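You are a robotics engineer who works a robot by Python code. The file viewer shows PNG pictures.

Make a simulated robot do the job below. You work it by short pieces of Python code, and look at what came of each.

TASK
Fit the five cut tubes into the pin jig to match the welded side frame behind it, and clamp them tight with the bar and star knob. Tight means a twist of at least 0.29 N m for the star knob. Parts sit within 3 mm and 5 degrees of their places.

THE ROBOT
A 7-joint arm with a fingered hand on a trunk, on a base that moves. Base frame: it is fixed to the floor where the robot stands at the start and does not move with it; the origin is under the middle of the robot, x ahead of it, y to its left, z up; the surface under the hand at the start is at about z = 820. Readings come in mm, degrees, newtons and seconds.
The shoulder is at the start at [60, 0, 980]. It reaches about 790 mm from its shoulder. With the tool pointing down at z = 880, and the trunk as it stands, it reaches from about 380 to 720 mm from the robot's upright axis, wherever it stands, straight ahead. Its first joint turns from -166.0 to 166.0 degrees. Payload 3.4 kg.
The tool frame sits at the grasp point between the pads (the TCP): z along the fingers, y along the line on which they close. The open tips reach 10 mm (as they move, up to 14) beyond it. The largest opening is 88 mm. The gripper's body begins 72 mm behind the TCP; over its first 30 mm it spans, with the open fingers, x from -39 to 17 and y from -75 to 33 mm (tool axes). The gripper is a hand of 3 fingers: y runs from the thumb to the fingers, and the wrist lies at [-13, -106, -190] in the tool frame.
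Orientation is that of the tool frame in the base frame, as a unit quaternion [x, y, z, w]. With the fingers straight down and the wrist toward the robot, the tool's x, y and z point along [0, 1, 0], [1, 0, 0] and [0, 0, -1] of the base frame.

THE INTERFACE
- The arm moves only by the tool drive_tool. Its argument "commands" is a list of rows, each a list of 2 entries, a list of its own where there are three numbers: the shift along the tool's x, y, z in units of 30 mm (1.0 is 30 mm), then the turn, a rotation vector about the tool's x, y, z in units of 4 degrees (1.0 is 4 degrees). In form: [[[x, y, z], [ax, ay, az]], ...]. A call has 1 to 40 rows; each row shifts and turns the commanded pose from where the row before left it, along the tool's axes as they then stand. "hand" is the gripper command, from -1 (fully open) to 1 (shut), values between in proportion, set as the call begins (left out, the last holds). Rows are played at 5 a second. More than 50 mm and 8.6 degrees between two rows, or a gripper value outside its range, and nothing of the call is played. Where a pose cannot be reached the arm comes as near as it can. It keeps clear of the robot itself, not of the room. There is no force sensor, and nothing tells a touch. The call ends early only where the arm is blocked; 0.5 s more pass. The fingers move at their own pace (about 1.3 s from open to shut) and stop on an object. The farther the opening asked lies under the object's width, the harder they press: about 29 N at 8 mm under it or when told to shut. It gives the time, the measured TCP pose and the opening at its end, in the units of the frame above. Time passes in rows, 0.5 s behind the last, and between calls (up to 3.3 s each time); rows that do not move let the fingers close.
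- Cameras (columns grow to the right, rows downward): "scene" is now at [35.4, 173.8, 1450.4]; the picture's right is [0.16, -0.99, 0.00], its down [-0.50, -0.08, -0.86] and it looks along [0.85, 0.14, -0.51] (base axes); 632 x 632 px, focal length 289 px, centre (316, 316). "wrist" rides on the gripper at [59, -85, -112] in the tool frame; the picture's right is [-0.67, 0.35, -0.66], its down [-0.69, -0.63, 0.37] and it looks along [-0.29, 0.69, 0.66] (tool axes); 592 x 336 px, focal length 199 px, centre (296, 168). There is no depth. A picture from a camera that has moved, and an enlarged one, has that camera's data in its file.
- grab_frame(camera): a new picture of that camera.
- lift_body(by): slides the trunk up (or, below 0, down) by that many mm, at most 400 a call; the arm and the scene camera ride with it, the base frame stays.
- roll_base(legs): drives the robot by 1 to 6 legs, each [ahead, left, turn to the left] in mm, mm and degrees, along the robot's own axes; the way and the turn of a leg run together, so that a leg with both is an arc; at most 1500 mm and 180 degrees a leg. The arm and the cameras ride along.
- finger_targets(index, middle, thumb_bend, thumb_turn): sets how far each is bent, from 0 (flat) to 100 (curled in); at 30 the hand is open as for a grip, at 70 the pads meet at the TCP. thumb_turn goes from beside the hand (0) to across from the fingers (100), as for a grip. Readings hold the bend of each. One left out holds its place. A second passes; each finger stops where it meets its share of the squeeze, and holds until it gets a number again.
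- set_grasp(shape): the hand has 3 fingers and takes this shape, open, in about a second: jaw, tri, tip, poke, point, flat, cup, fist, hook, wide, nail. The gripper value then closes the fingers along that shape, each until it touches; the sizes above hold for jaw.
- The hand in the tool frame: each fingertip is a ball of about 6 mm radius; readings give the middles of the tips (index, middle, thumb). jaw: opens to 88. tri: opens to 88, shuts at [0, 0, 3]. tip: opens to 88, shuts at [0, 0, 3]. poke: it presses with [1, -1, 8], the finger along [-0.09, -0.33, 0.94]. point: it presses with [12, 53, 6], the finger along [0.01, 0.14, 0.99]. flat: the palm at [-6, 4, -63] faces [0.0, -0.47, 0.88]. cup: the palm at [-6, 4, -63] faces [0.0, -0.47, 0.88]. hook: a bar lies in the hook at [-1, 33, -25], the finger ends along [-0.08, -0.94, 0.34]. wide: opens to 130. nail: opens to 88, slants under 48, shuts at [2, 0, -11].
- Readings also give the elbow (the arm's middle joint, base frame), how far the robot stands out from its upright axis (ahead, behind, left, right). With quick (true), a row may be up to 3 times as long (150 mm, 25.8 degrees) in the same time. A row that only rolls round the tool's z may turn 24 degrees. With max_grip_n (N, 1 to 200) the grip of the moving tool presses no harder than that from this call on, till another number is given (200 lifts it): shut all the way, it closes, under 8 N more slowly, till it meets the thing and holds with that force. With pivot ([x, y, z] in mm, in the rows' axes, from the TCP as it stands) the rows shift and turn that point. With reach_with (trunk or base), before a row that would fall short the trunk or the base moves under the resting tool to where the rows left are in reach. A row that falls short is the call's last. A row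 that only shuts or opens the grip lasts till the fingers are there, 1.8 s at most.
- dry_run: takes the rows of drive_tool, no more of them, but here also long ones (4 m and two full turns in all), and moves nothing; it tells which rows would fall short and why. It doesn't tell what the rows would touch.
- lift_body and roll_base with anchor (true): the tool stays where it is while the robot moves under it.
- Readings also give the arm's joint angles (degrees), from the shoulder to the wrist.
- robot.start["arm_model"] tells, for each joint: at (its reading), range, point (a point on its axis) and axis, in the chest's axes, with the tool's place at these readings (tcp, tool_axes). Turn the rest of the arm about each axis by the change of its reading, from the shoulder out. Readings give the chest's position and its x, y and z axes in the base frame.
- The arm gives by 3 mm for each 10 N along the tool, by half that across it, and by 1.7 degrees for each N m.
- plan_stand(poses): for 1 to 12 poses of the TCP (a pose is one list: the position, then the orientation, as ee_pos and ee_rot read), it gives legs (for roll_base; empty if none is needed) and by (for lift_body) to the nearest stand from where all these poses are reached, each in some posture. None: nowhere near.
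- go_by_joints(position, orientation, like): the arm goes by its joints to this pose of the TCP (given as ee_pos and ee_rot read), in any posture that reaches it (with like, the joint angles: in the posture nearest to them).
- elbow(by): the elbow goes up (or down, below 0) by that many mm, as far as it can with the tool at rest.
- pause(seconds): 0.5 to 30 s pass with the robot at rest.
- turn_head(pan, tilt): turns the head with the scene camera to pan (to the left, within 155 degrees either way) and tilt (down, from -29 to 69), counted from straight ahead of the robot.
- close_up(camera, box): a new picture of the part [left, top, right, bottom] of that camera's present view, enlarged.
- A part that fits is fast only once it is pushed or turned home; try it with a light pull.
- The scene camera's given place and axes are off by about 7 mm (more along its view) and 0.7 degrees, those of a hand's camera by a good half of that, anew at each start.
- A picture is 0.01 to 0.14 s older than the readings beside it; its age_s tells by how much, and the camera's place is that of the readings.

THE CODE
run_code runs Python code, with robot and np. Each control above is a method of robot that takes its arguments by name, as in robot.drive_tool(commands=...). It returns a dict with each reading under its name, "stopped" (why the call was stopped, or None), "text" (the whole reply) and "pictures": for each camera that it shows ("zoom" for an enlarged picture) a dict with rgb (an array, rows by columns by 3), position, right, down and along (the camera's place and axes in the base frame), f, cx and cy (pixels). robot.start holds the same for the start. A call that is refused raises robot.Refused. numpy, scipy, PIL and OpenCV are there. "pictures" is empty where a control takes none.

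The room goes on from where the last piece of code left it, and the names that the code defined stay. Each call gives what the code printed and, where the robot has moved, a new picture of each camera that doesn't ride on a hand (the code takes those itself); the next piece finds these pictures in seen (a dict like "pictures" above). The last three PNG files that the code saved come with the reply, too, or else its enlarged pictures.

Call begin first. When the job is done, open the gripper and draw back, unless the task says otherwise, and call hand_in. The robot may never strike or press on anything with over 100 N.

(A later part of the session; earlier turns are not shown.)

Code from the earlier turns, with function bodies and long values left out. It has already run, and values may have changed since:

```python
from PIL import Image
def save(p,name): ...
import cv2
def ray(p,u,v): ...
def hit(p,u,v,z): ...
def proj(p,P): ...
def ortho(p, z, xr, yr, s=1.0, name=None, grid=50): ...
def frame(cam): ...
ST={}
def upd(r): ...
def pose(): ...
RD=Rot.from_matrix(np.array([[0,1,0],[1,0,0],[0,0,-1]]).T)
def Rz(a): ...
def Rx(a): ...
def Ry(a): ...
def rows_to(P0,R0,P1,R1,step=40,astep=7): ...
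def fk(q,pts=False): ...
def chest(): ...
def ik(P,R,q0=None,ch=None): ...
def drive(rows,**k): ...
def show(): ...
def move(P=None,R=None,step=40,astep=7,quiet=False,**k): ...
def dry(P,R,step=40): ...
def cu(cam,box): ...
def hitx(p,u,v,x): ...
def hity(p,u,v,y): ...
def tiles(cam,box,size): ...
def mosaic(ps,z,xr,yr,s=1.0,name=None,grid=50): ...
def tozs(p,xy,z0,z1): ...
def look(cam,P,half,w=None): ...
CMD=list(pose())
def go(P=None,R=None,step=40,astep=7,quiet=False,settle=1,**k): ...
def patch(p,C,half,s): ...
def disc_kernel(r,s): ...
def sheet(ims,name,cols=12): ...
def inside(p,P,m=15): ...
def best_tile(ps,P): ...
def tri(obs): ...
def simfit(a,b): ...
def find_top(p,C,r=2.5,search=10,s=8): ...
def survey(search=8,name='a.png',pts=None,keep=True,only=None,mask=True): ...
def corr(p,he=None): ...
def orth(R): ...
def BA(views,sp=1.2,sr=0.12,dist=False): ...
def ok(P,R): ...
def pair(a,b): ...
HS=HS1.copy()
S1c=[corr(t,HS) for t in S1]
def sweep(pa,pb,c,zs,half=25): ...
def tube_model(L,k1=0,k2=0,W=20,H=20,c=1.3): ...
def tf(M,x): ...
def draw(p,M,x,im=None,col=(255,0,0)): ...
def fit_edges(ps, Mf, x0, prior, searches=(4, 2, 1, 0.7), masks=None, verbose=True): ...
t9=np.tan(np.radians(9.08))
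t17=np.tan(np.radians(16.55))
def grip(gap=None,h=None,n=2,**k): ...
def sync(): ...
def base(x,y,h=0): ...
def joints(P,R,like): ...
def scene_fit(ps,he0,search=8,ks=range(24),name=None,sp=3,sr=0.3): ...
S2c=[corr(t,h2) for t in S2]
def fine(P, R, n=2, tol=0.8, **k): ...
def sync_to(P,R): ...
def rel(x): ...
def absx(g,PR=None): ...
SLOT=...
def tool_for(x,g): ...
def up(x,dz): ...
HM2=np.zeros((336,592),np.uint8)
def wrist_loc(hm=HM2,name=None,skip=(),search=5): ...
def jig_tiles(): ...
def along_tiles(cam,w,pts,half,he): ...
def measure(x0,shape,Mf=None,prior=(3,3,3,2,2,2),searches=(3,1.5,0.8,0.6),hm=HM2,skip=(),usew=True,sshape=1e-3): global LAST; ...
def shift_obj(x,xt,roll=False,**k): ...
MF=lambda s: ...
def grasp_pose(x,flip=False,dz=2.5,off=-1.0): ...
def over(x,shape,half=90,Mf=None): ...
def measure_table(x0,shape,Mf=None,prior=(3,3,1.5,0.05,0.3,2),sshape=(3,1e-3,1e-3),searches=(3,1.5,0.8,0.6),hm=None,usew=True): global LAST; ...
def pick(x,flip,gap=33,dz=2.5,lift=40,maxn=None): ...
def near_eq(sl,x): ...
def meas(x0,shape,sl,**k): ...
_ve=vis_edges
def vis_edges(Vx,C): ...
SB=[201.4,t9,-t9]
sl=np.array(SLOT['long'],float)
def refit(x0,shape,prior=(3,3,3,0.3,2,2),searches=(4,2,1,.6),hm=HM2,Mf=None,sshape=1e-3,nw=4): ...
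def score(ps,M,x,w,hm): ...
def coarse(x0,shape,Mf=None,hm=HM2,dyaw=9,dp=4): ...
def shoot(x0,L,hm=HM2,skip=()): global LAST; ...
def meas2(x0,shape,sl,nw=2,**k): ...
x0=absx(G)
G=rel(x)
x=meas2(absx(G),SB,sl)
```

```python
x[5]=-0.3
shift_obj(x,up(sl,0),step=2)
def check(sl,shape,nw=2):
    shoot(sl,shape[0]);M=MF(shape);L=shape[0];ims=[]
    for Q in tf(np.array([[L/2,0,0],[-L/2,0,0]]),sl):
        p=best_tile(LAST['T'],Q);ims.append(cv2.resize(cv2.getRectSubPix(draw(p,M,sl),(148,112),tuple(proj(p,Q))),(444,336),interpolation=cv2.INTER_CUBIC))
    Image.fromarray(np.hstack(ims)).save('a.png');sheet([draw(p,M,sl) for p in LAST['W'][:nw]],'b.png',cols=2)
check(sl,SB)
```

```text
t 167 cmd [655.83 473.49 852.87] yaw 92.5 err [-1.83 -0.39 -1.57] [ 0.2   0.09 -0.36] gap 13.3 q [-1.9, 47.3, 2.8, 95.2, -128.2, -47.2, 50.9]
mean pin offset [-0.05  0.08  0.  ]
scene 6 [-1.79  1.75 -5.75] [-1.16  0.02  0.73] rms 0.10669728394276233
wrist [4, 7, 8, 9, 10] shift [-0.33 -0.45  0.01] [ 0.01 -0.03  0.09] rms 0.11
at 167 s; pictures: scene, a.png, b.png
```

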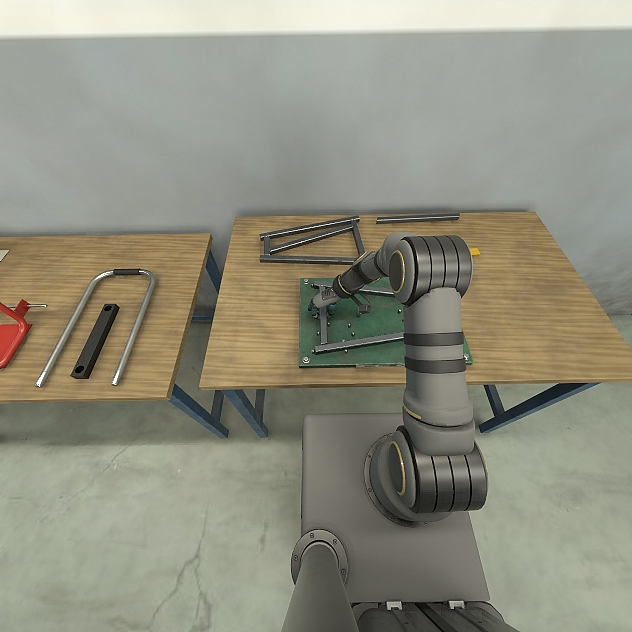

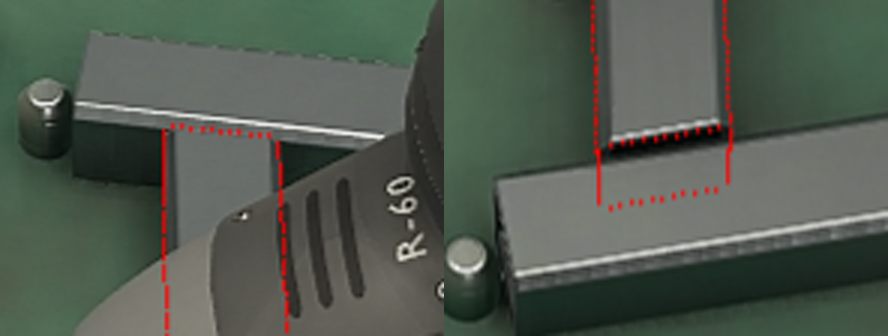

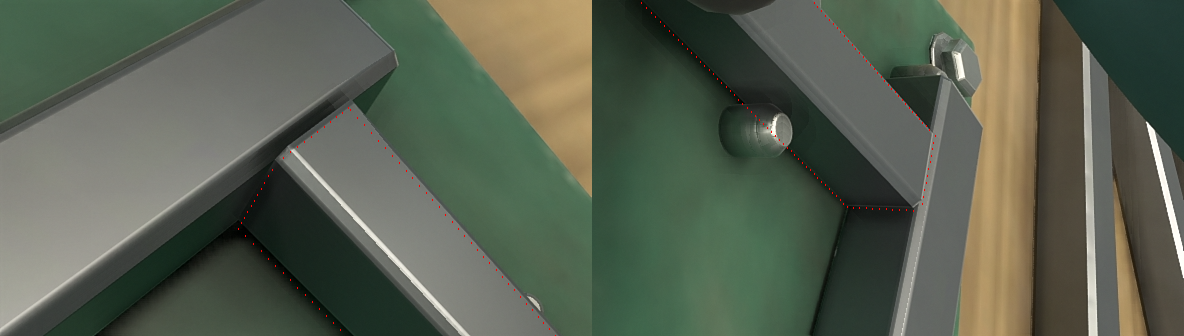

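```python
grip(32,n=4)
go(CMD[0]+[0,0,40],step=10)
go([680,400,990],Rz(30)*RD)
base(220,20)
xe=np.array([861.3,62,829.5,0,0,89.35]);SE=[95.8,-t9,t9]
P_,R_=grasp_pose(xe,flip=False);print(ok(P_,R_))
go(P_+[0,0,120],R_)
go(P_+[0,0,35],R_,step=25)
TOPONLY=True
x=measure_table(xe,SE,prior=(3,3,.01,.01,.01,2),sshape=(3,.05,.05))
x=fit_edges(LAST['W'],MF,x,[3,3,.01,.01,.01,2,3,.05,.05],searches=(2,1,.6))
TOPONLY=False
```

```text
gap 29.2 tips [[6.5, 22.2, 3.7], [-9.8, 21.4, 3.8], [0.5, -23.4, 3.1]] [55.0, 55.0, 56.0, 100.0]
t 171 cmd [655.83 473.49 892.87] yaw 92.5 err [-2.73 -0.69 -0.57] [ 0.31 -0.14 -0.24] gap 29.2 q [-3.1, 41.0, 1.3, 97.0, -129.8, -50.6, 54.6]
t 174 cmd [680. 400. 990.] yaw 30.0 err [-2.3 -0.1  1.2] [-0.16 -0.04 -0.16] gap 29.2 q [-11.6, 15.9, -12.3, 115.3, -125.5, -25.3, 105.2]
t 175.7 P [729.2  86.9 991. ] rel [-0.2  -0.12 29.74] gap 29.2 q [-11.5, 15.9, -12.3, 115.4, -125.3, -25.4, 104.9] base [222.6, 25.6, -0.5]
True
t 178 cmd [861.31  63.   952.  ] yaw -0.7 err [ 1.29  3.6  -2.4 ] [ 0.    0.16 -0.16] gap 29.2 q [-27.7, 46.8, -34.5, 83.1, -132.0, -24.1, 151.9]
t 179 cmd [861.31  63.   867.  ] yaw -0.7 err [-1.21  2.5  -0.4 ] [0.   0.16 0.  ] gap 29.2 q [-20.6, 54.6, -23.6, 82.8, -123.2, -13.6, 140.8]
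fit [862.14  62.17 829.5    0.     0.    89.96  96.12  -0.12   0.16] sd [0.1  0.25 0.01 0.01 0.01 0.19 0.51 0.   0.05] n 132 inl 0.98
fit [862.11  62.55 829.5    0.     0.    89.74  95.43  -0.13   0.19] sd [0.06 0.13 0.01 0.01 0.01 0.14 0.26 0.01 0.03] n 108 inl 0.97
at 179 s; pictures: scene, a.png, b.png
```

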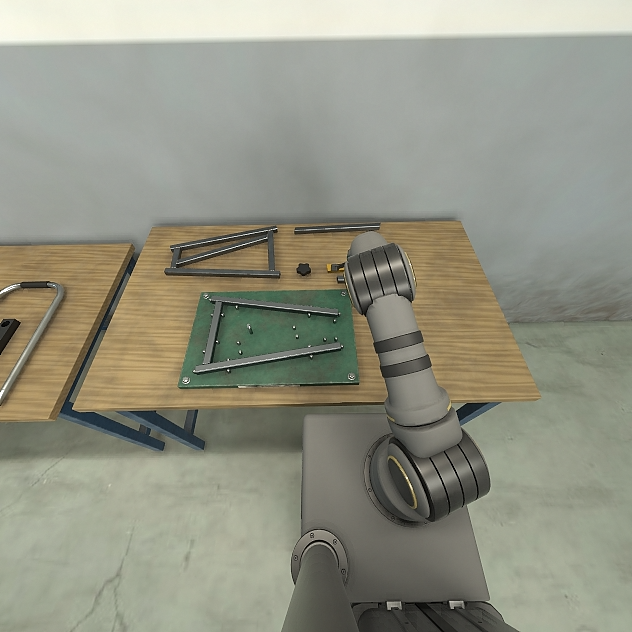

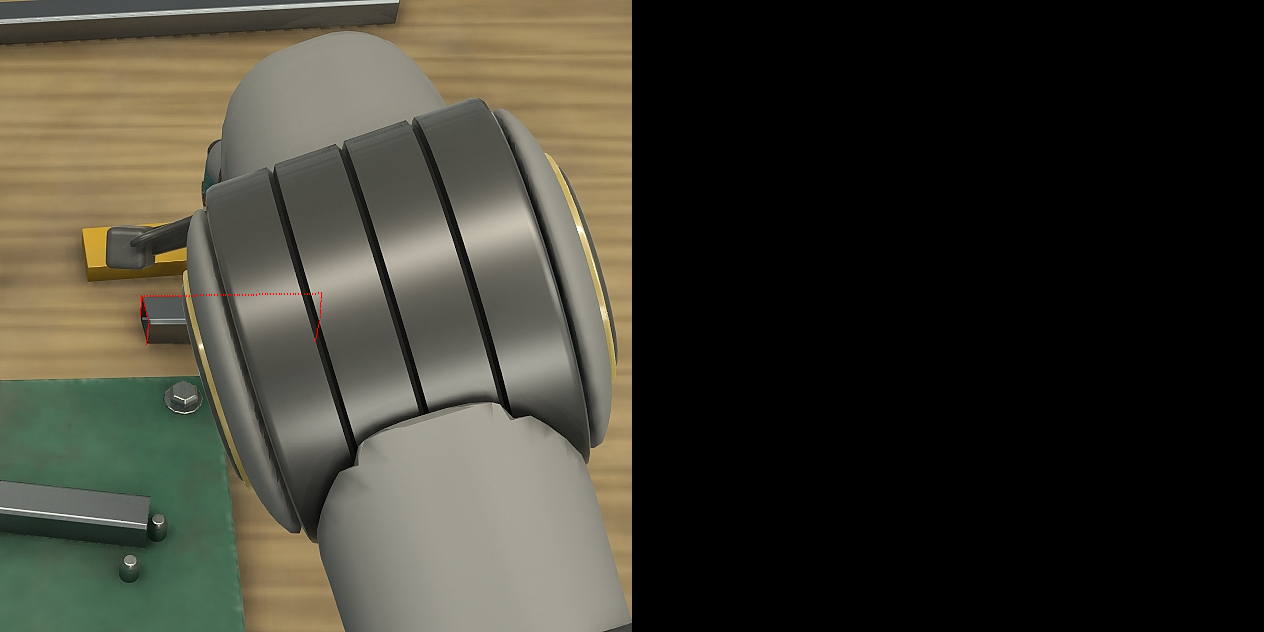

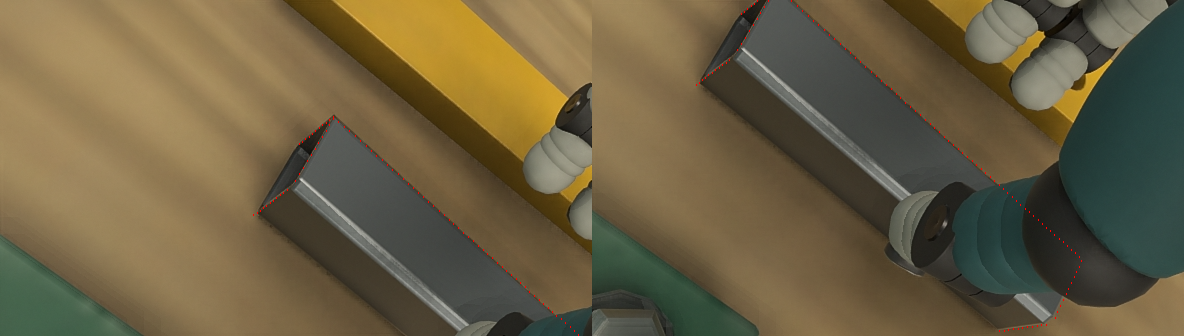

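```python
def pick(x,flip,dz=2.5,lift=40,gap=13,maxn=200):
    P_,R_=grasp_pose(x,flip,dz)
    Pm,Rm=pose()
    go(CMD[0]+(P_-Pm),R_*Rm.inv()*CMD[1],step=10)
    print('pre-close',pose()[0],'want',P_)
    grip(gap,n=6,max_grip_n=maxn)
    g=rel(np.array(x,float));print('G',g[0])
    go(CMD[0]+[0,0,lift],step=8);print(ST['fingertips'])
    return g
xe=np.array([861.8,62.2,829.5,0,0,89.4])
grip(33,n=3)
G=pick(xe,False)
ims=[]
for i in range(4):
    upd(robot.pause(seconds=0.7+0.1*i));w=corr(frame('wrist'));zz=corr(look('wrist',pose()[0],100,w));ims.append(draw(zz,MF(SE),absx(G)));print(ST['clock'],ST['finger_gap'],ST['fingertips'],ST['bend'])
sheet(ims,'a.png',cols=2)
```

```text
gap 29.2 tips [[6.5, 22.2, 3.7], [-9.8, 21.4, 3.8], [0.5, -23.4, 3.1]] [55.0, 55.0, 56.0, 100.0]
t 181 cmd [863.02  60.9  832.5 ] yaw -0.6 err [-0.32  1.6  -0.7 ] [ 0.    0.32 -0.05] gap 29.2 q [-16.6, 59.5, -18.9, 79.6, -120.4, -10.3, 136.1]
pre-close [862.7  62.5 831.8] want [861.81  63.2  832.  ]
gap 16.5 tips [[5.9, 13.9, 3.0], [-9.0, 14.3, 2.4], [0.4, -14.0, 2.0]] [63.0, 63.0, 63.0, 100.0]
G [-0.31 -0.89  2.1 ]
t 185 cmd [863.02  60.9  872.5 ] yaw -0.6 err [-0.52  3.6  -0.1 ] [ 0.    0.32 -0.05] gap 15.5 q [-20.5, 54.8, -24.3, 81.4, -125.2, -14.8, 142.9]
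[[4.8, 14.0, 3.7], [-9.0, 14.3, 2.4], [0.4, -14.0, 2.0]]
185.6 15.5 [[4.8, 14.0, 3.7], [-9.0, 14.3, 2.4], [0.4, -14.0, 2.0]] [63.0, 62.0, 63.0, 100.0]
186.4 15.5 [[4.8, 14.0, 3.7], [-9.0, 14.3, 2.4], [0.4, -14.0, 2.0]] [63.0, 62.0, 63.0, 100.0]
187.3 15.5 [[4.8, 14.0, 3.7], [-9.0, 14.3, 2.4], [0.4, -14.0, 2.0]] [63.0, 62.0, 63.0, 100.0]
188.3 16.1 [[4.8, 14.0, 3.7], [-9.0, 14.3, 2.4], [0.4, -14.0, 2.0]] [63.0, 63.0, 63.0, 100.0]
at 188 s; pictures: scene, a.png
```

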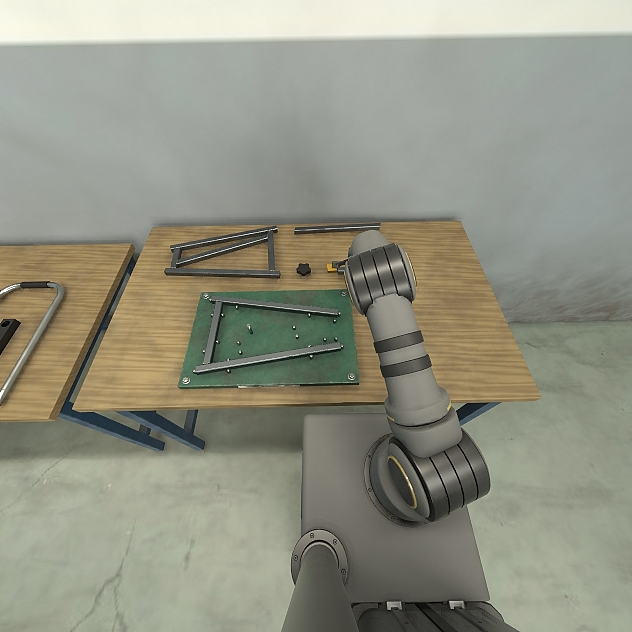

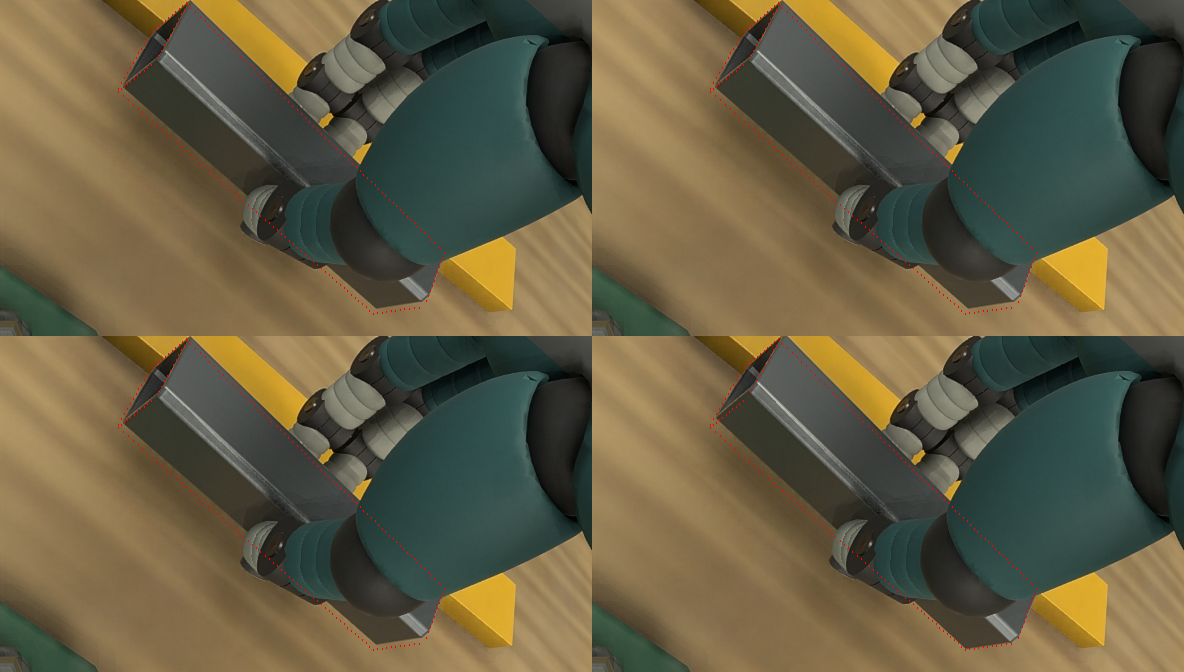

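```python
go([820,70,960],step=20)
base(160,0)
sl=np.array([659.7,143.5,849.6,0,0,180.28])
P_,R_=tool_for(up(sl,80),G);print(ok(P_,R_));go(P_,R_,step=25,astep=6)
P_,R_=tool_for(up(sl,28),G);go(P_,R_,step=15)
x0=absx(G);x0[5]%=360
x=meas2(x0,SE,sl,dyaw=5,dp=2)
```

```text
t 190 cmd [820.  70. 960.] yaw -0.6 err [0.  1.3 1.2] [ 0.    0.32 -0.21] gap 14.8 q [-33.8, 38.2, -37.0, 96.2, -130.0, -20.2, 148.0]
t 192.1 P [756.8  51.2 961.7] rel [-0.08  0.08 -0.  ] gap 14.9 q [-33.8, 38.2, -37.0, 96.1, -130.0, -20.2, 148.0] base [159.3, 0.4, 0.2]
True
t 196 cmd [659.39 144.4  931.7 ] yaw 90.2 err [ 1.21  0.2  -2.9 ] [ 0.05  0.35 -0.  ] gap 16.0 q [-6.9, 40.5, -2.9, 89.2, -132.4, -57.9, 65.8]
t 198 cmd [659.39 144.4  879.7 ] yaw 90.2 err [ 1.51  0.8  -1.4 ] [ 0.16 -0.23 -0.12] gap 15.5 q [-6.2, 47.4, -1.9, 88.7, -129.3, -53.0, 59.9]
mean pin offset [0.25 0.   0.  ]
scene 10 [-1.74  1.66 -6.7 ] [-1.17  0.01  0.73] rms 0.1458173338592604
wrist [10, 14, 17, 20, 21, 22, 23] shift [-0.62  0.08 -1.45] [ 0.09 -0.25 -0.12] rms 0.21
[(492, -2.0, 2.0), (490, 0.0, 0.0), (477, -1.0, 2.0)]
fit [661.79 143.98 875.18   0.78   1.68 176.9   95.8   -0.16   0.16] sd [0.04 0.06 0.16 0.37 0.19 0.09 0.   0.   0.  ] n 178 inl 0.92
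off [ 2.09  0.48 25.58  0.78  1.68 -3.38]
at 198 s; pictures: scene, a.png, b.png
```

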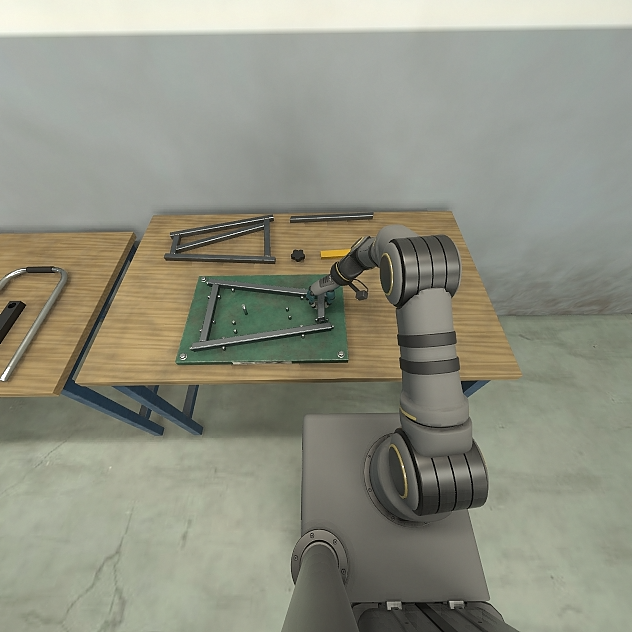

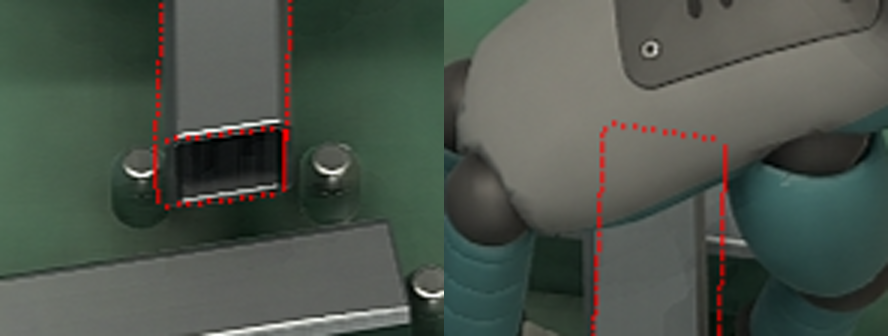

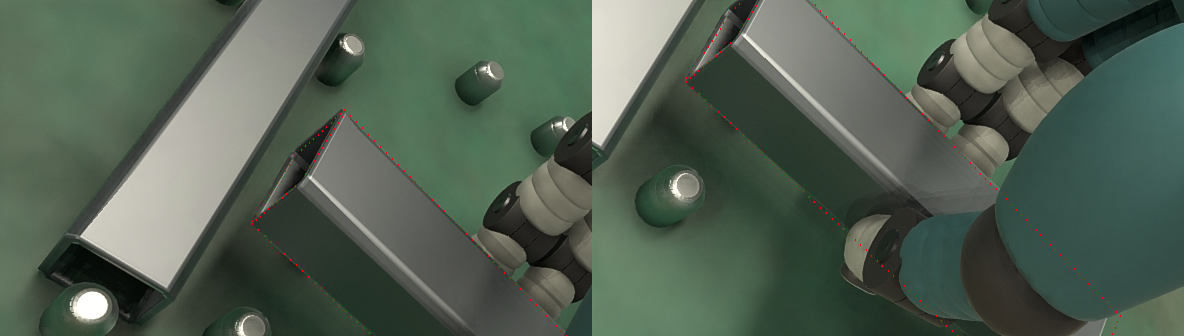

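```python
hw=wrist_loc(name='c.png')
x=refit([661.5,144.5,876,0,0,180.3],SE,prior=(3,3,3,1,2,2),searches=(1.5,1,.6),nw=3);print(x[:6]-sl)
```

```text
wrist [10, 14, 17, 20, 21, 22, 23] shift [-0.65  0.08 -1.5 ] [ 0.1  -0.25 -0.13] rms 0.20
fit [661.81 144.95 876.34   0.76   2.38 179.86  95.8   -0.16   0.16] sd [0.04 0.09 0.21 0.57 0.21 0.11 0.   0.   0.  ] n 163 inl 0.92
[ 2.11  1.45 26.74  0.76  2.38 -0.42]
at 198 s; pictures: c.png, a.png, b.png
```

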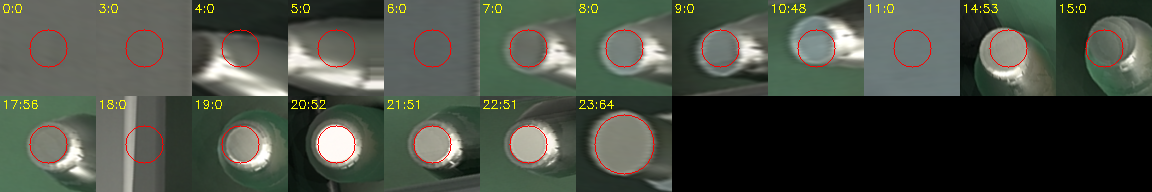

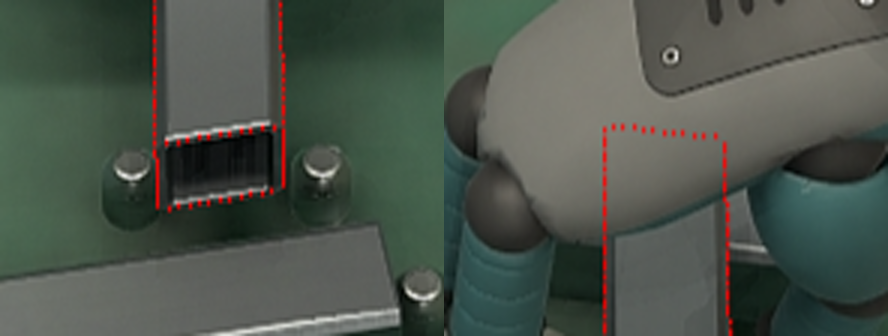

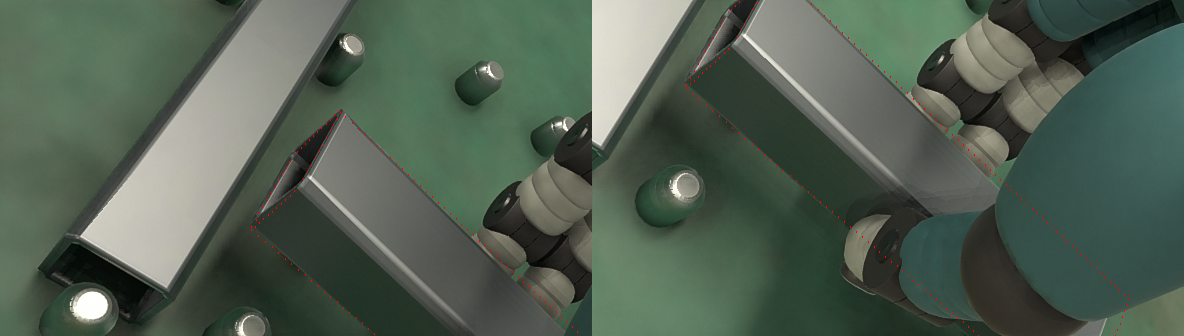

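```python
shoot(x,SE[0],skip=(10,14,15))
for p0_ in (-2,0):
    x=refit([661.3,145,875.3,0,p0_,180.0],SE,prior=(3,3,3,1,2,2),searches=(1.5,1,.6),nw=4);print(x[:6]-sl)
```

```text
mean pin offset [0.26 0.   0.  ]
scene 8 [-1.79  1.95 -7.07] [-1.15  0.02  0.72] rms 0.12467140334088184
wrist [17, 20, 21, 22, 23] shift [ 0.18 -0.37 -0.91] [ 0.06 -0.02  0.01] rms 0.10
fit [662.05 145.03 874.28  -0.47  -0.45 179.5   95.8   -0.16   0.16] sd [0.05 0.05 0.17 0.33 0.23 0.09 0.   0.   0.  ] n 165 inl 0.84
[ 2.35  1.53 24.68 -0.47 -0.45 -0.78]
fit [661.96 145.01 875.78  -0.02   2.2  179.65  95.8   -0.16   0.16] sd [0.04 0.05 0.17 0.32 0.19 0.09 0.   0.   0.  ] n 175 inl 0.93
[ 2.26  1.51 26.18 -0.02  2.2  -0.63]
at 198 s; pictures: a.png, b.png
```

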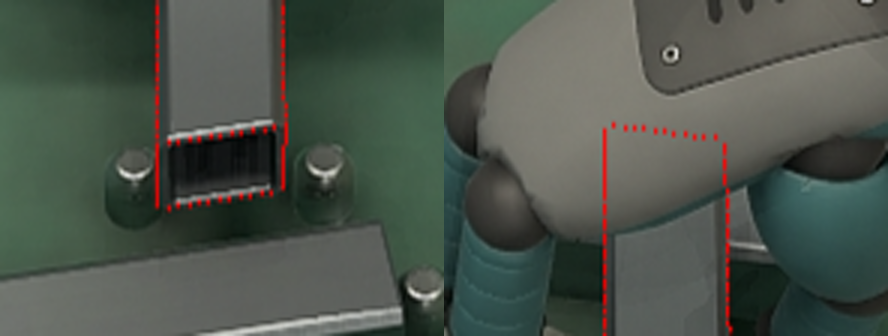

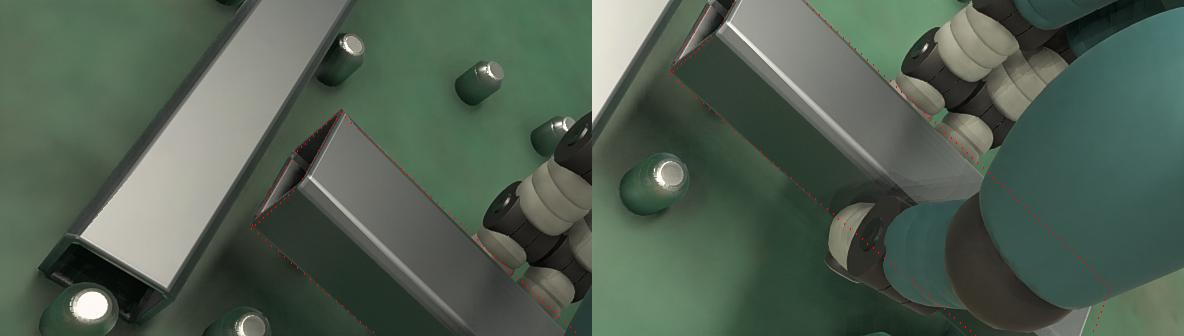

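```python
x=np.array([661.9,144.8,875,0,0.5,179.0]);G=rel(x)
shift_obj(x,up(sl,22),step=3)
def quick(G,shape,sl,skip=(),nw=2,prior=(2,2,2,.5,1,2)):
    x0=absx(G);x0[3]=0;x0[5]=sl[5]+(x0[5]-sl[5]+180)%360-180
    shoot(x0,shape[0],skip=skip);x=refit(x0,shape,prior=prior,searches=(2.5,1.5,1,.6),nw=nw);print('off',x[:6]-sl);return x
x=quick(G,SE,sl,skip=(10,14,15,0,3,4,5,6,7,8,9,11))
```

```text
t 199 cmd [657.21 143.07 876.31] yaw 91.5 err [ 1.09 -0.67 -1.71] [ 0.04 -0.15 -0.25] gap 15.4 q [-4.9, 48.1, -0.4, 88.1, -131.2, -53.4, 60.2]
mean pin offset [ 0.13 -0.01  0.  ]
scene 6 [-2.07  1.84 -6.63] [-1.16  0.03  0.76] rms 0.12320034301354964
wrist [17, 20, 21, 22, 23] shift [-0.17 -1.39 -0.34] [ 0.04  0.03 -0.03] rms 0.10
fit [659.01 142.03 872.48   0.35   2.25 179.05  95.8   -0.16   0.16] sd [0.04 0.08 0.17 0.41 0.19 0.11 0.   0.   0.  ] n 179 inl 0.89
off [-0.69 -1.47 22.88  0.35  2.25 -1.23]
at 199 s; pictures: scene, a.png, b.png
```

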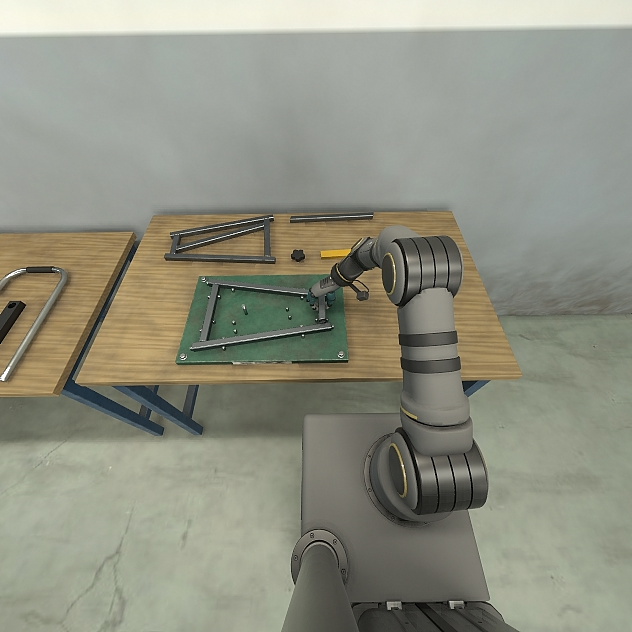

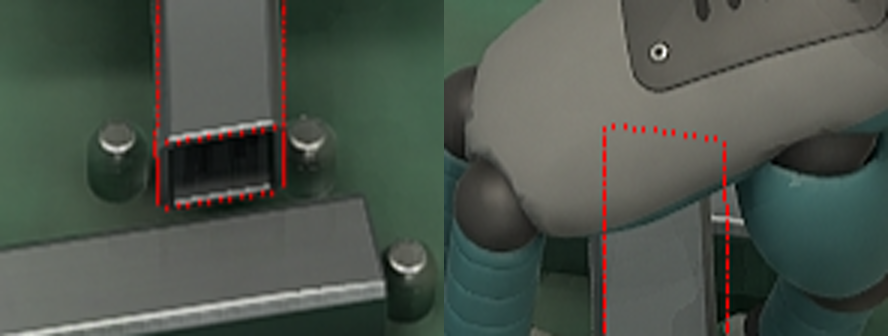

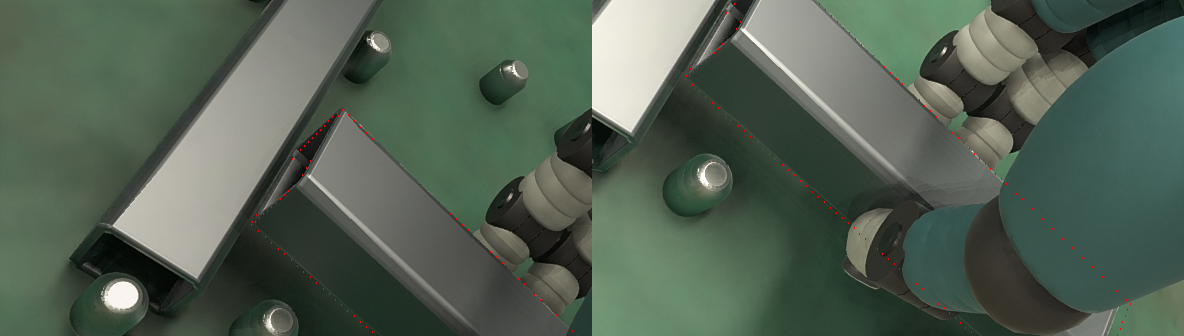

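```python
x=refit([659,143,871.3,0,-0.5,181.3],SE,prior=(2,2,2,.5,.5,1),searches=(1,.6),nw=2);print(x[:6]-sl)
x=np.array([659.0,142.9,871.4,0,0,181.0]);G=rel(x)
shift_obj(x,up(sl,20.5),step=2,settle=0)
go(CMD[0]+[0,0,-9],step=2)
x=quick(G,SE,sl,skip=(10,14,15,0,3,4,5,6,7,8,9,11),prior=(2,2,2,.5,.5,1))
```

```text
fit [659.34 143.24 871.06  -0.21   0.05 180.99  95.8   -0.16   0.16] sd [0.05 0.05 0.15 0.29 0.22 0.08 0.   0.   0.  ] n 172 inl 0.85
[-0.36 -0.26 21.46 -0.21  0.05  0.71]
t 200 cmd [657.9  143.68 875.01] yaw 90.8 err [ 1.   -0.58 -2.21] [-0.07 -0.15  0.01] gap 15.5 q [-5.0, 48.1, -0.4, 88.3, -130.9, -53.0, 60.4]
t 202 cmd [657.9  143.68 866.01] yaw 90.8 err [-0.7   1.02 -2.51] [-0.07 -0.15  0.01] gap 16.1 q [-4.9, 49.3, -0.2, 88.2, -130.4, -52.2, 59.4]
mean pin offset [0.15 0.01 0.  ]
scene 5 [-2.01  1.83 -6.92] [-1.16  0.03  0.77] rms 0.09946316504523067
wrist [17, 20, 21, 22, 23] shift [ 0.02 -0.27 -0.32] [ 0.04  0.05 -0.08] rms 0.11
fit [657.67 145.3  859.21   0.24  -1.1  180.44  95.8   -0.16   0.16] sd [0.04 0.06 0.17 0.34 0.17 0.09 0.   0.   0.  ] n 154 inl 0.88
off [-2.03  1.8   9.61  0.24 -1.1   0.16]
at 202 s; pictures: scene, a.png, b.png
```

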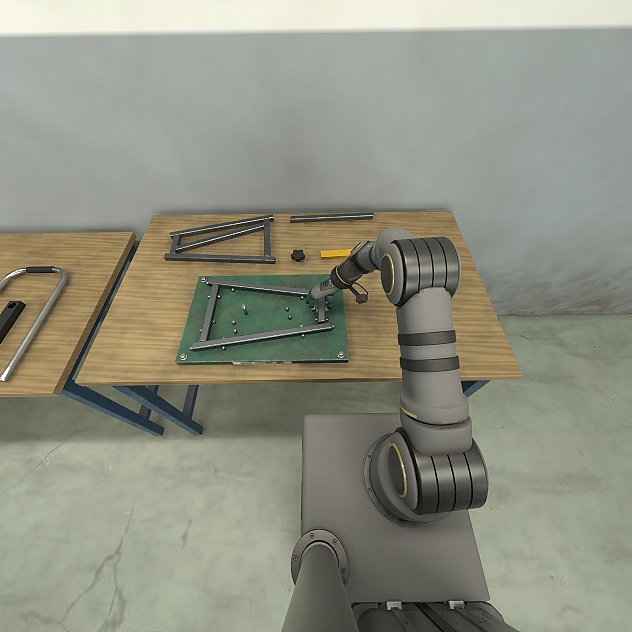

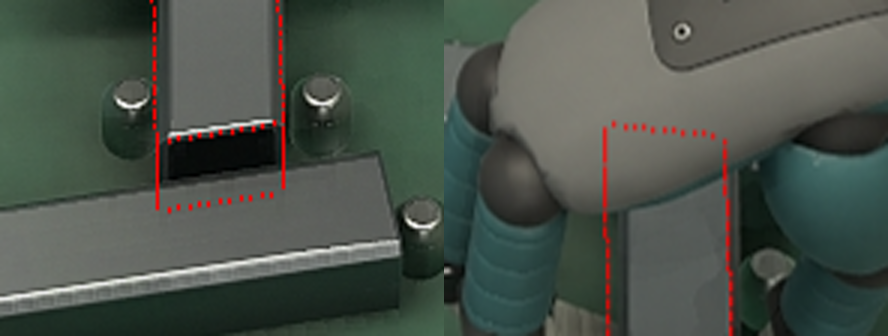

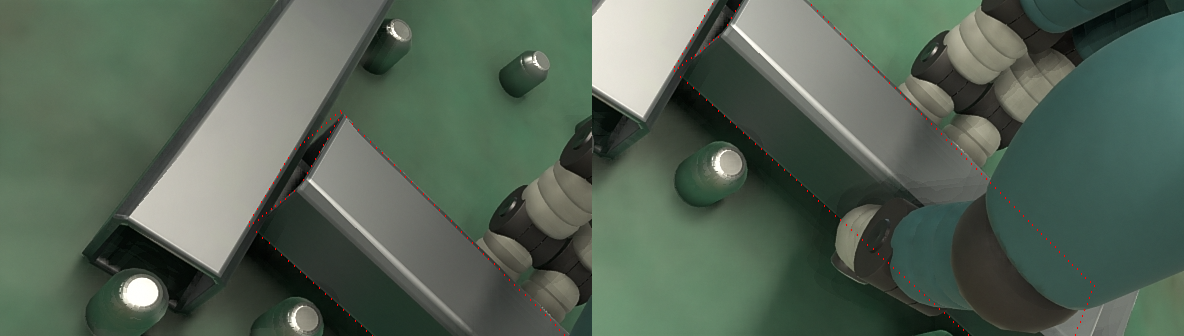

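```python
go(CMD[0]+[0.3,-0.3,-11.5],step=2)
_sh=shoot
check(sl,SE,nw=2)
```

```text
t 204 cmd [658.2  143.38 854.51] yaw 90.8 err [-0.4  -0.38 -1.51] [-0.07 -0.04  0.01] gap 16.0 q [-4.8, 51.0, -0.1, 87.5, -129.9, -51.5, 58.5]
mean pin offset [0.27 0.06 0.  ]
scene 10 [-1.77  1.81 -6.58] [-1.16  0.01  0.7 ] rms 0.17833761959442465
wrist [9, 20, 21, 22, 23] shift [-0.29 -0.85 -0.14] [0.01 0.06 0.04] rms 0.13
at 204 s; pictures: scene, a.png, b.png
```

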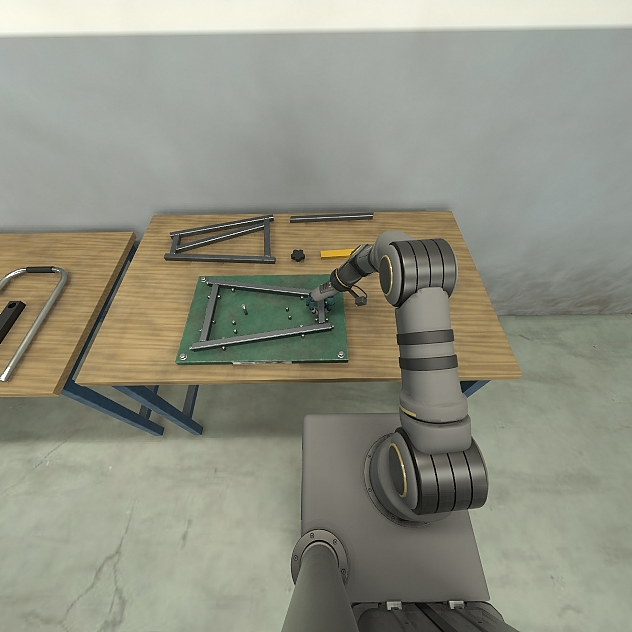

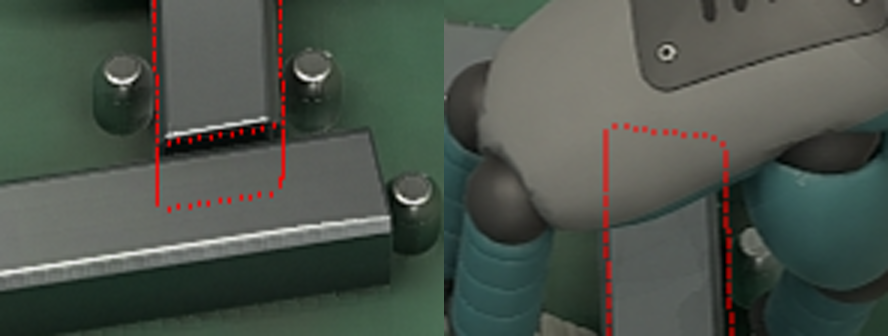

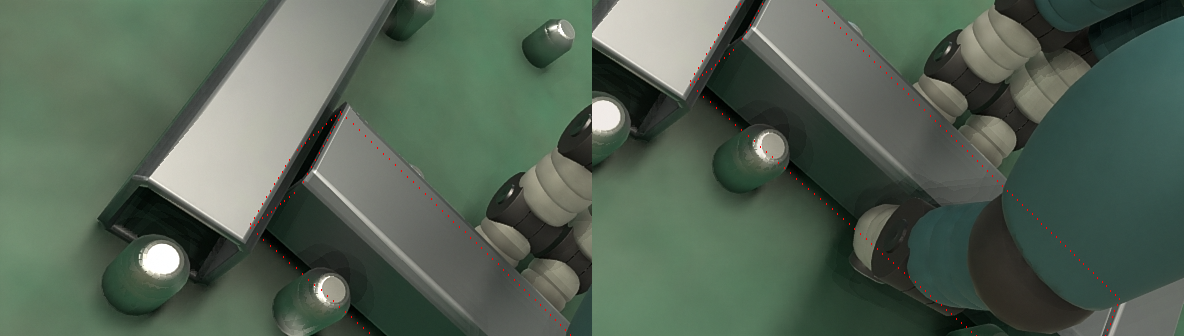

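```python
go(CMD[0]+[0,-0.6,-1.8],step=2)
grip(30,n=4)
go(CMD[0]+[0,0,45],step=10)
go([700,0,990],Rz(30)*RD)
T=jig_tiles();h=scene_fit(T,HS,search=5,sp=1.5,sr=0.15);Tc=[corr(t,h) for t in T]
def jigview(Tc,z=859.6,name='a.png',s=2.8,which=('far','near','long','short')):
    xr,yr=(510,810),(85,535)
    im=mosaic(Tc,z,xr,yr,s,None,grid=0)
    for k in which:
        x=np.array(SLOT[k],float);M=MF(SHP[k]);Vx=tf(M,x)
        c=[Vx[0,1],Vx[0,4],Vx[1,4],Vx[1,1]]
        for i in range(4):
            for t in np.linspace(0,1,int(np.linalg.norm(c[i]-c[i-1])/2)):
                Q=c[i]*t+c[i-1]*(1-t);im[int(round((xr[1]-Q[0])*s)),int(round((yr[1]-Q[1])*s))]=(255,0,0)
    Image.fromarray(im).save(name)
SLOT['short']=[659.7,143.5,849.6,0,0,180.28]
SHP=dict(far=[385,0,0],near=[385,0,0],long=SB,short=SE,diag=[321.5,-t17,-t17])
jigview(Tc,which=SHP.keys())
```

```text
t 204 cmd [658.2  142.78 852.71] yaw 90.8 err [-0.1   0.32 -1.91] [-0.07 -0.04  0.01] gap 16.0 q [-4.8, 51.2, -0.1, 87.4, -129.8, -51.4, 58.4]
gap 30.0 tips [[4.8, 20.1, 3.5], [-9.3, 22.1, 4.3], [-1.0, -21.9, 1.7]] [57.0, 56.0, 57.0, 100.0]
t 208 cmd [658.2  142.78 897.71] yaw 90.8 err [ 0.2   1.92 -1.51] [-0.07 -0.15  0.01] gap 30.0 q [-6.2, 44.9, -1.8, 88.9, -131.3, -55.1, 62.4]
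t 211 cmd [700.   0. 990.] yaw 30.0 err [ 0.6  1.2 -0.5] [ 0.41  0.03 -0.16] gap 30.0 q [-5.5, 24.2, -17.2, 104.4, -122.6, -35.1, 98.3]
mean pin offset [ 0.17 -0.03  0.  ]
scene 13 [-1.39  1.63 -6.87] [-1.17 -0.01  0.71] rms 0.22905299197714157
at 211 s; pictures: scene, a.png
```

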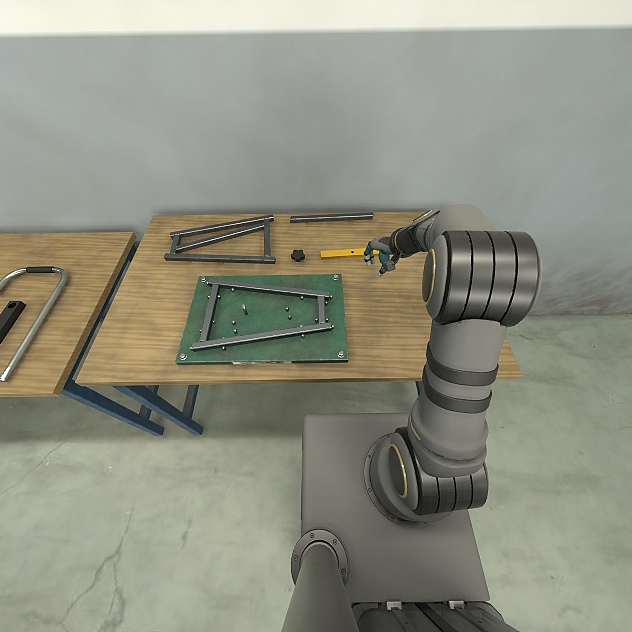

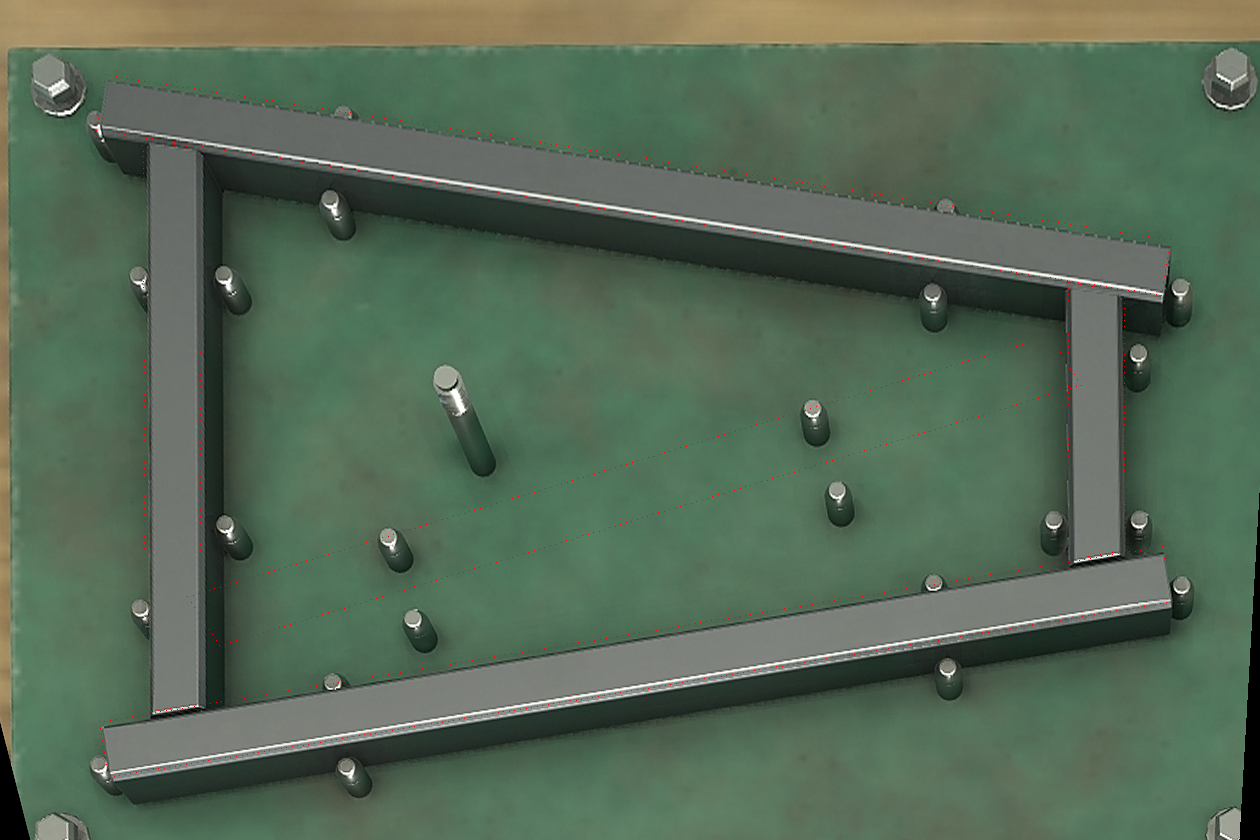

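```python
TOPONLY=True
xc=fit_edges(S2c,MF,[1113.6,92.5,829.5,0,0,93.2,321.5,t17,t17],[3,3,.01,.01,.01,2,3,.1,.1],searches=(2,1,.6))
xc1=fit_edges(S1c,MF,[1113.6,92.5,829.5,0,0,93.2,321.5,t17,t17],[3,3,.01,.01,.01,2,3,.1,.1],searches=(2,1,.6))
for k in('long','short'):
    x=fit_edges(Tc,MF,np.r_[SLOT[k],SHP[k]],[1,1,.01,.01,.01,1,.01,.001,.001],searches=(1.2,.8,.5));print(k,x[:6]-SLOT[k])
TOPONLY=False
SHP['diag']=[321.8,t17,t17]
ims=[]
for Q in tf(np.array([[160,0,0],[-160,0,0]]),xc):
    p=best_tile(S2c,Q);ims.append(cv2.resize(cv2.getRectSubPix(draw(p,MF(xc[6:]),xc),(148,112),tuple(proj(p,Q))),(444,336),interpolation=cv2.INTER_CUBIC))
Image.fromarray(np.hstack(ims)).save('a.png')
```

```text
fit [1114.07   93.25  829.5    -0.      0.     93.14  322.8     0.3     0.36] sd [0.04 0.06 0.01 0.01 0.01 0.03 0.12 0.01 0.01] n 145 inl 1.00
fit [1114.63   93.42  829.5     0.      0.     93.18  322.56    0.31    0.29] sd [0.04 0.05 0.01 0.01 0.01 0.03 0.1  0.01 0.01] n 133 inl 1.00
fit [657.03 473.04 849.6    0.     0.     0.4  201.4    0.16  -0.16] sd [0.06 0.06 0.01 0.01 0.01 0.04 0.01 0.   0.  ] n 70 inl 0.99
long [-1.02 -0.58 -0.    0.    0.    0.12]
fit [660.18 143.74 849.6   -0.     0.   180.93  95.8   -0.16   0.16] sd [0.08 0.06 0.01 0.01 0.01 0.08 0.01 0.   0.  ] n 66 inl 0.97
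short [ 0.48  0.24  0.   -0.    0.    0.65]
at 211 s; pictures: a.png
```

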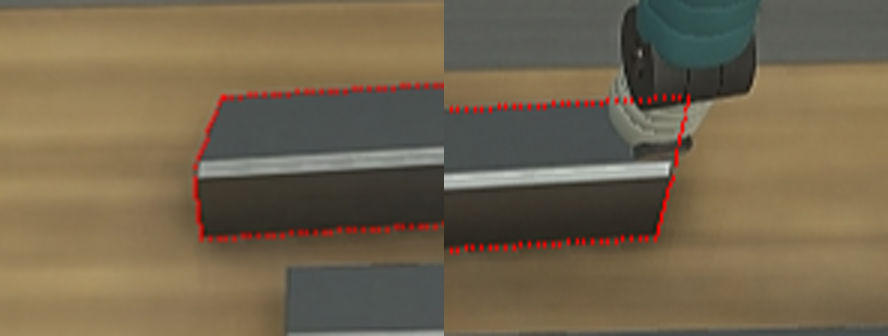

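```python
def approach(P_,R_,dz=30,step=10):
    P_=np.array(P_,float)
    go(P_+[0,0,dz+60],R_,quiet=True);go(P_+[0,0,dz],R_,step=20,quiet=True)
    Pm,Rm=pose();go(CMD[0]+(P_-Pm),R_*Rm.inv()*CMD[1],step=step,quiet=True);sync_to(P_,R_);print('at',pose()[0],'want',P_)
grip(34,n=3)
R_=Rz(90.3)*RD
approach([660,143.7,853.5],R_)
print(ST['fingertips'])
go(CMD[0]+[0,-9.5,0],step=2.5);print(ST['fingertips'])
w=corr(frame('wrist'));save(look('wrist',pose()[0],100,w),'b.png')
go(CMD[0]+[0,8,0],step=4)
go(CMD[0]+[0,0,40],step=12)
go(CMD[0]+[0,0,60])
base(160,300)
approach([657,473.0,853.5],R_)
go(CMD[0]+[0,10,0],step=2.5);print(ST['fingertips'])
w=corr(frame('wrist'));save(look('wrist',pose()[0],100,w),'c.png')
go(CMD[0]+[0,-9,0],step=4)
go(CMD[0]+[0,0,40],step=12)
go([680,250,1000],Rz(20)*RD)
```

```text
gap 33.9 tips [[4.1, 23.1, 3.0], [-9.5, 23.3, 4.6], [-0.3, -24.2, 2.4]] [55.0, 54.0, 55.0, 100.0]
at [660.2 143.8 853.1] want [660.  143.7 853.5]
[[4.1, 23.1, 3.0], [-9.5, 23.3, 4.6], [-0.3, -24.2, 2.4]]
t 218 cmd [660.  134.2 853.5] yaw 90.3 err [ 0.4 -0.5 -1.7] [-0.    0.11  0.04] gap 35.2 q [-3.4, 51.2, -0.1, 87.5, -129.8, -51.6, 57.4]
[[4.6, 24.2, 2.8], [-9.5, 23.6, 2.6], [-0.3, -24.2, 2.4]]
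t 219 cmd [660.  142.2 853.5] yaw 90.3 err [ 0.  -0.9 -1.6] [-0.    0.11  0.04] gap 33.8 q [-4.2, 51.4, 0.1, 87.2, -129.6, -51.1, 58.0]
t 220 cmd [660.  142.2 893.5] yaw 90.3 err [-0.6 -0.5 -0.9] [-0.    0.11  0.04] gap 34.4 q [-5.4, 45.2, -1.4, 89.4, -130.8, -54.2, 61.4]
t 221 cmd [660.  142.2 953.5] yaw 90.3 err [-0.6 -4.3  0.6] [0.   0.   0.04] gap 34.4 q [-6.9, 37.3, -3.7, 89.6, -133.4, -60.3, 67.2]
t 223.4 P [663.2 424.8 954.3] rel [ 0.11  0.   89.66] gap 34.4 q [-6.8, 37.3, -3.7, 89.5, -133.4, -60.4, 67.2] base [163.8, 288.9, -0.4]
at [656.4 473.8 855.1] want [657.  473.  853.5]
t 228 cmd [657.  483.  853.5] yaw 90.3 err [ 0.9 -0.1  1.1] [-0.23  0.11 -0.19] gap 34.8 q [-11.6, 51.2, -0.4, 87.1, -126.8, -48.1, 61.6]
[[4.9, 23.1, 2.8], [-9.2, 22.7, 3.6], [-0.6, -25.1, 3.7]]
t 230 cmd [657.  474.  853.5] yaw 90.3 err [-0.2 -1.2  0.4] [-0.11  0.11 -0.07] gap 33.8 q [-10.7, 50.9, -0.7, 87.9, -126.7, -48.5, 60.5]
t 231 cmd [657.  474.  893.5] yaw 90.3 err [-0.4 -2.7 -0.2] [-0.11 -0.   -0.19] gap 33.8 q [-10.4, 45.1, -0.5, 89.5, -129.8, -51.1, 64.8]
t 234 cmd [ 680.  250. 1000.] yaw 20.0 err [-2.6 -2.4  2.3] [ 0.06 -0.32  0.11] gap 33.8 q [-4.5, 17.6, -20.4, 111.9, -123.2, -31.3, 101.2]
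at 233 s; pictures: scene, b.png, c.png
```

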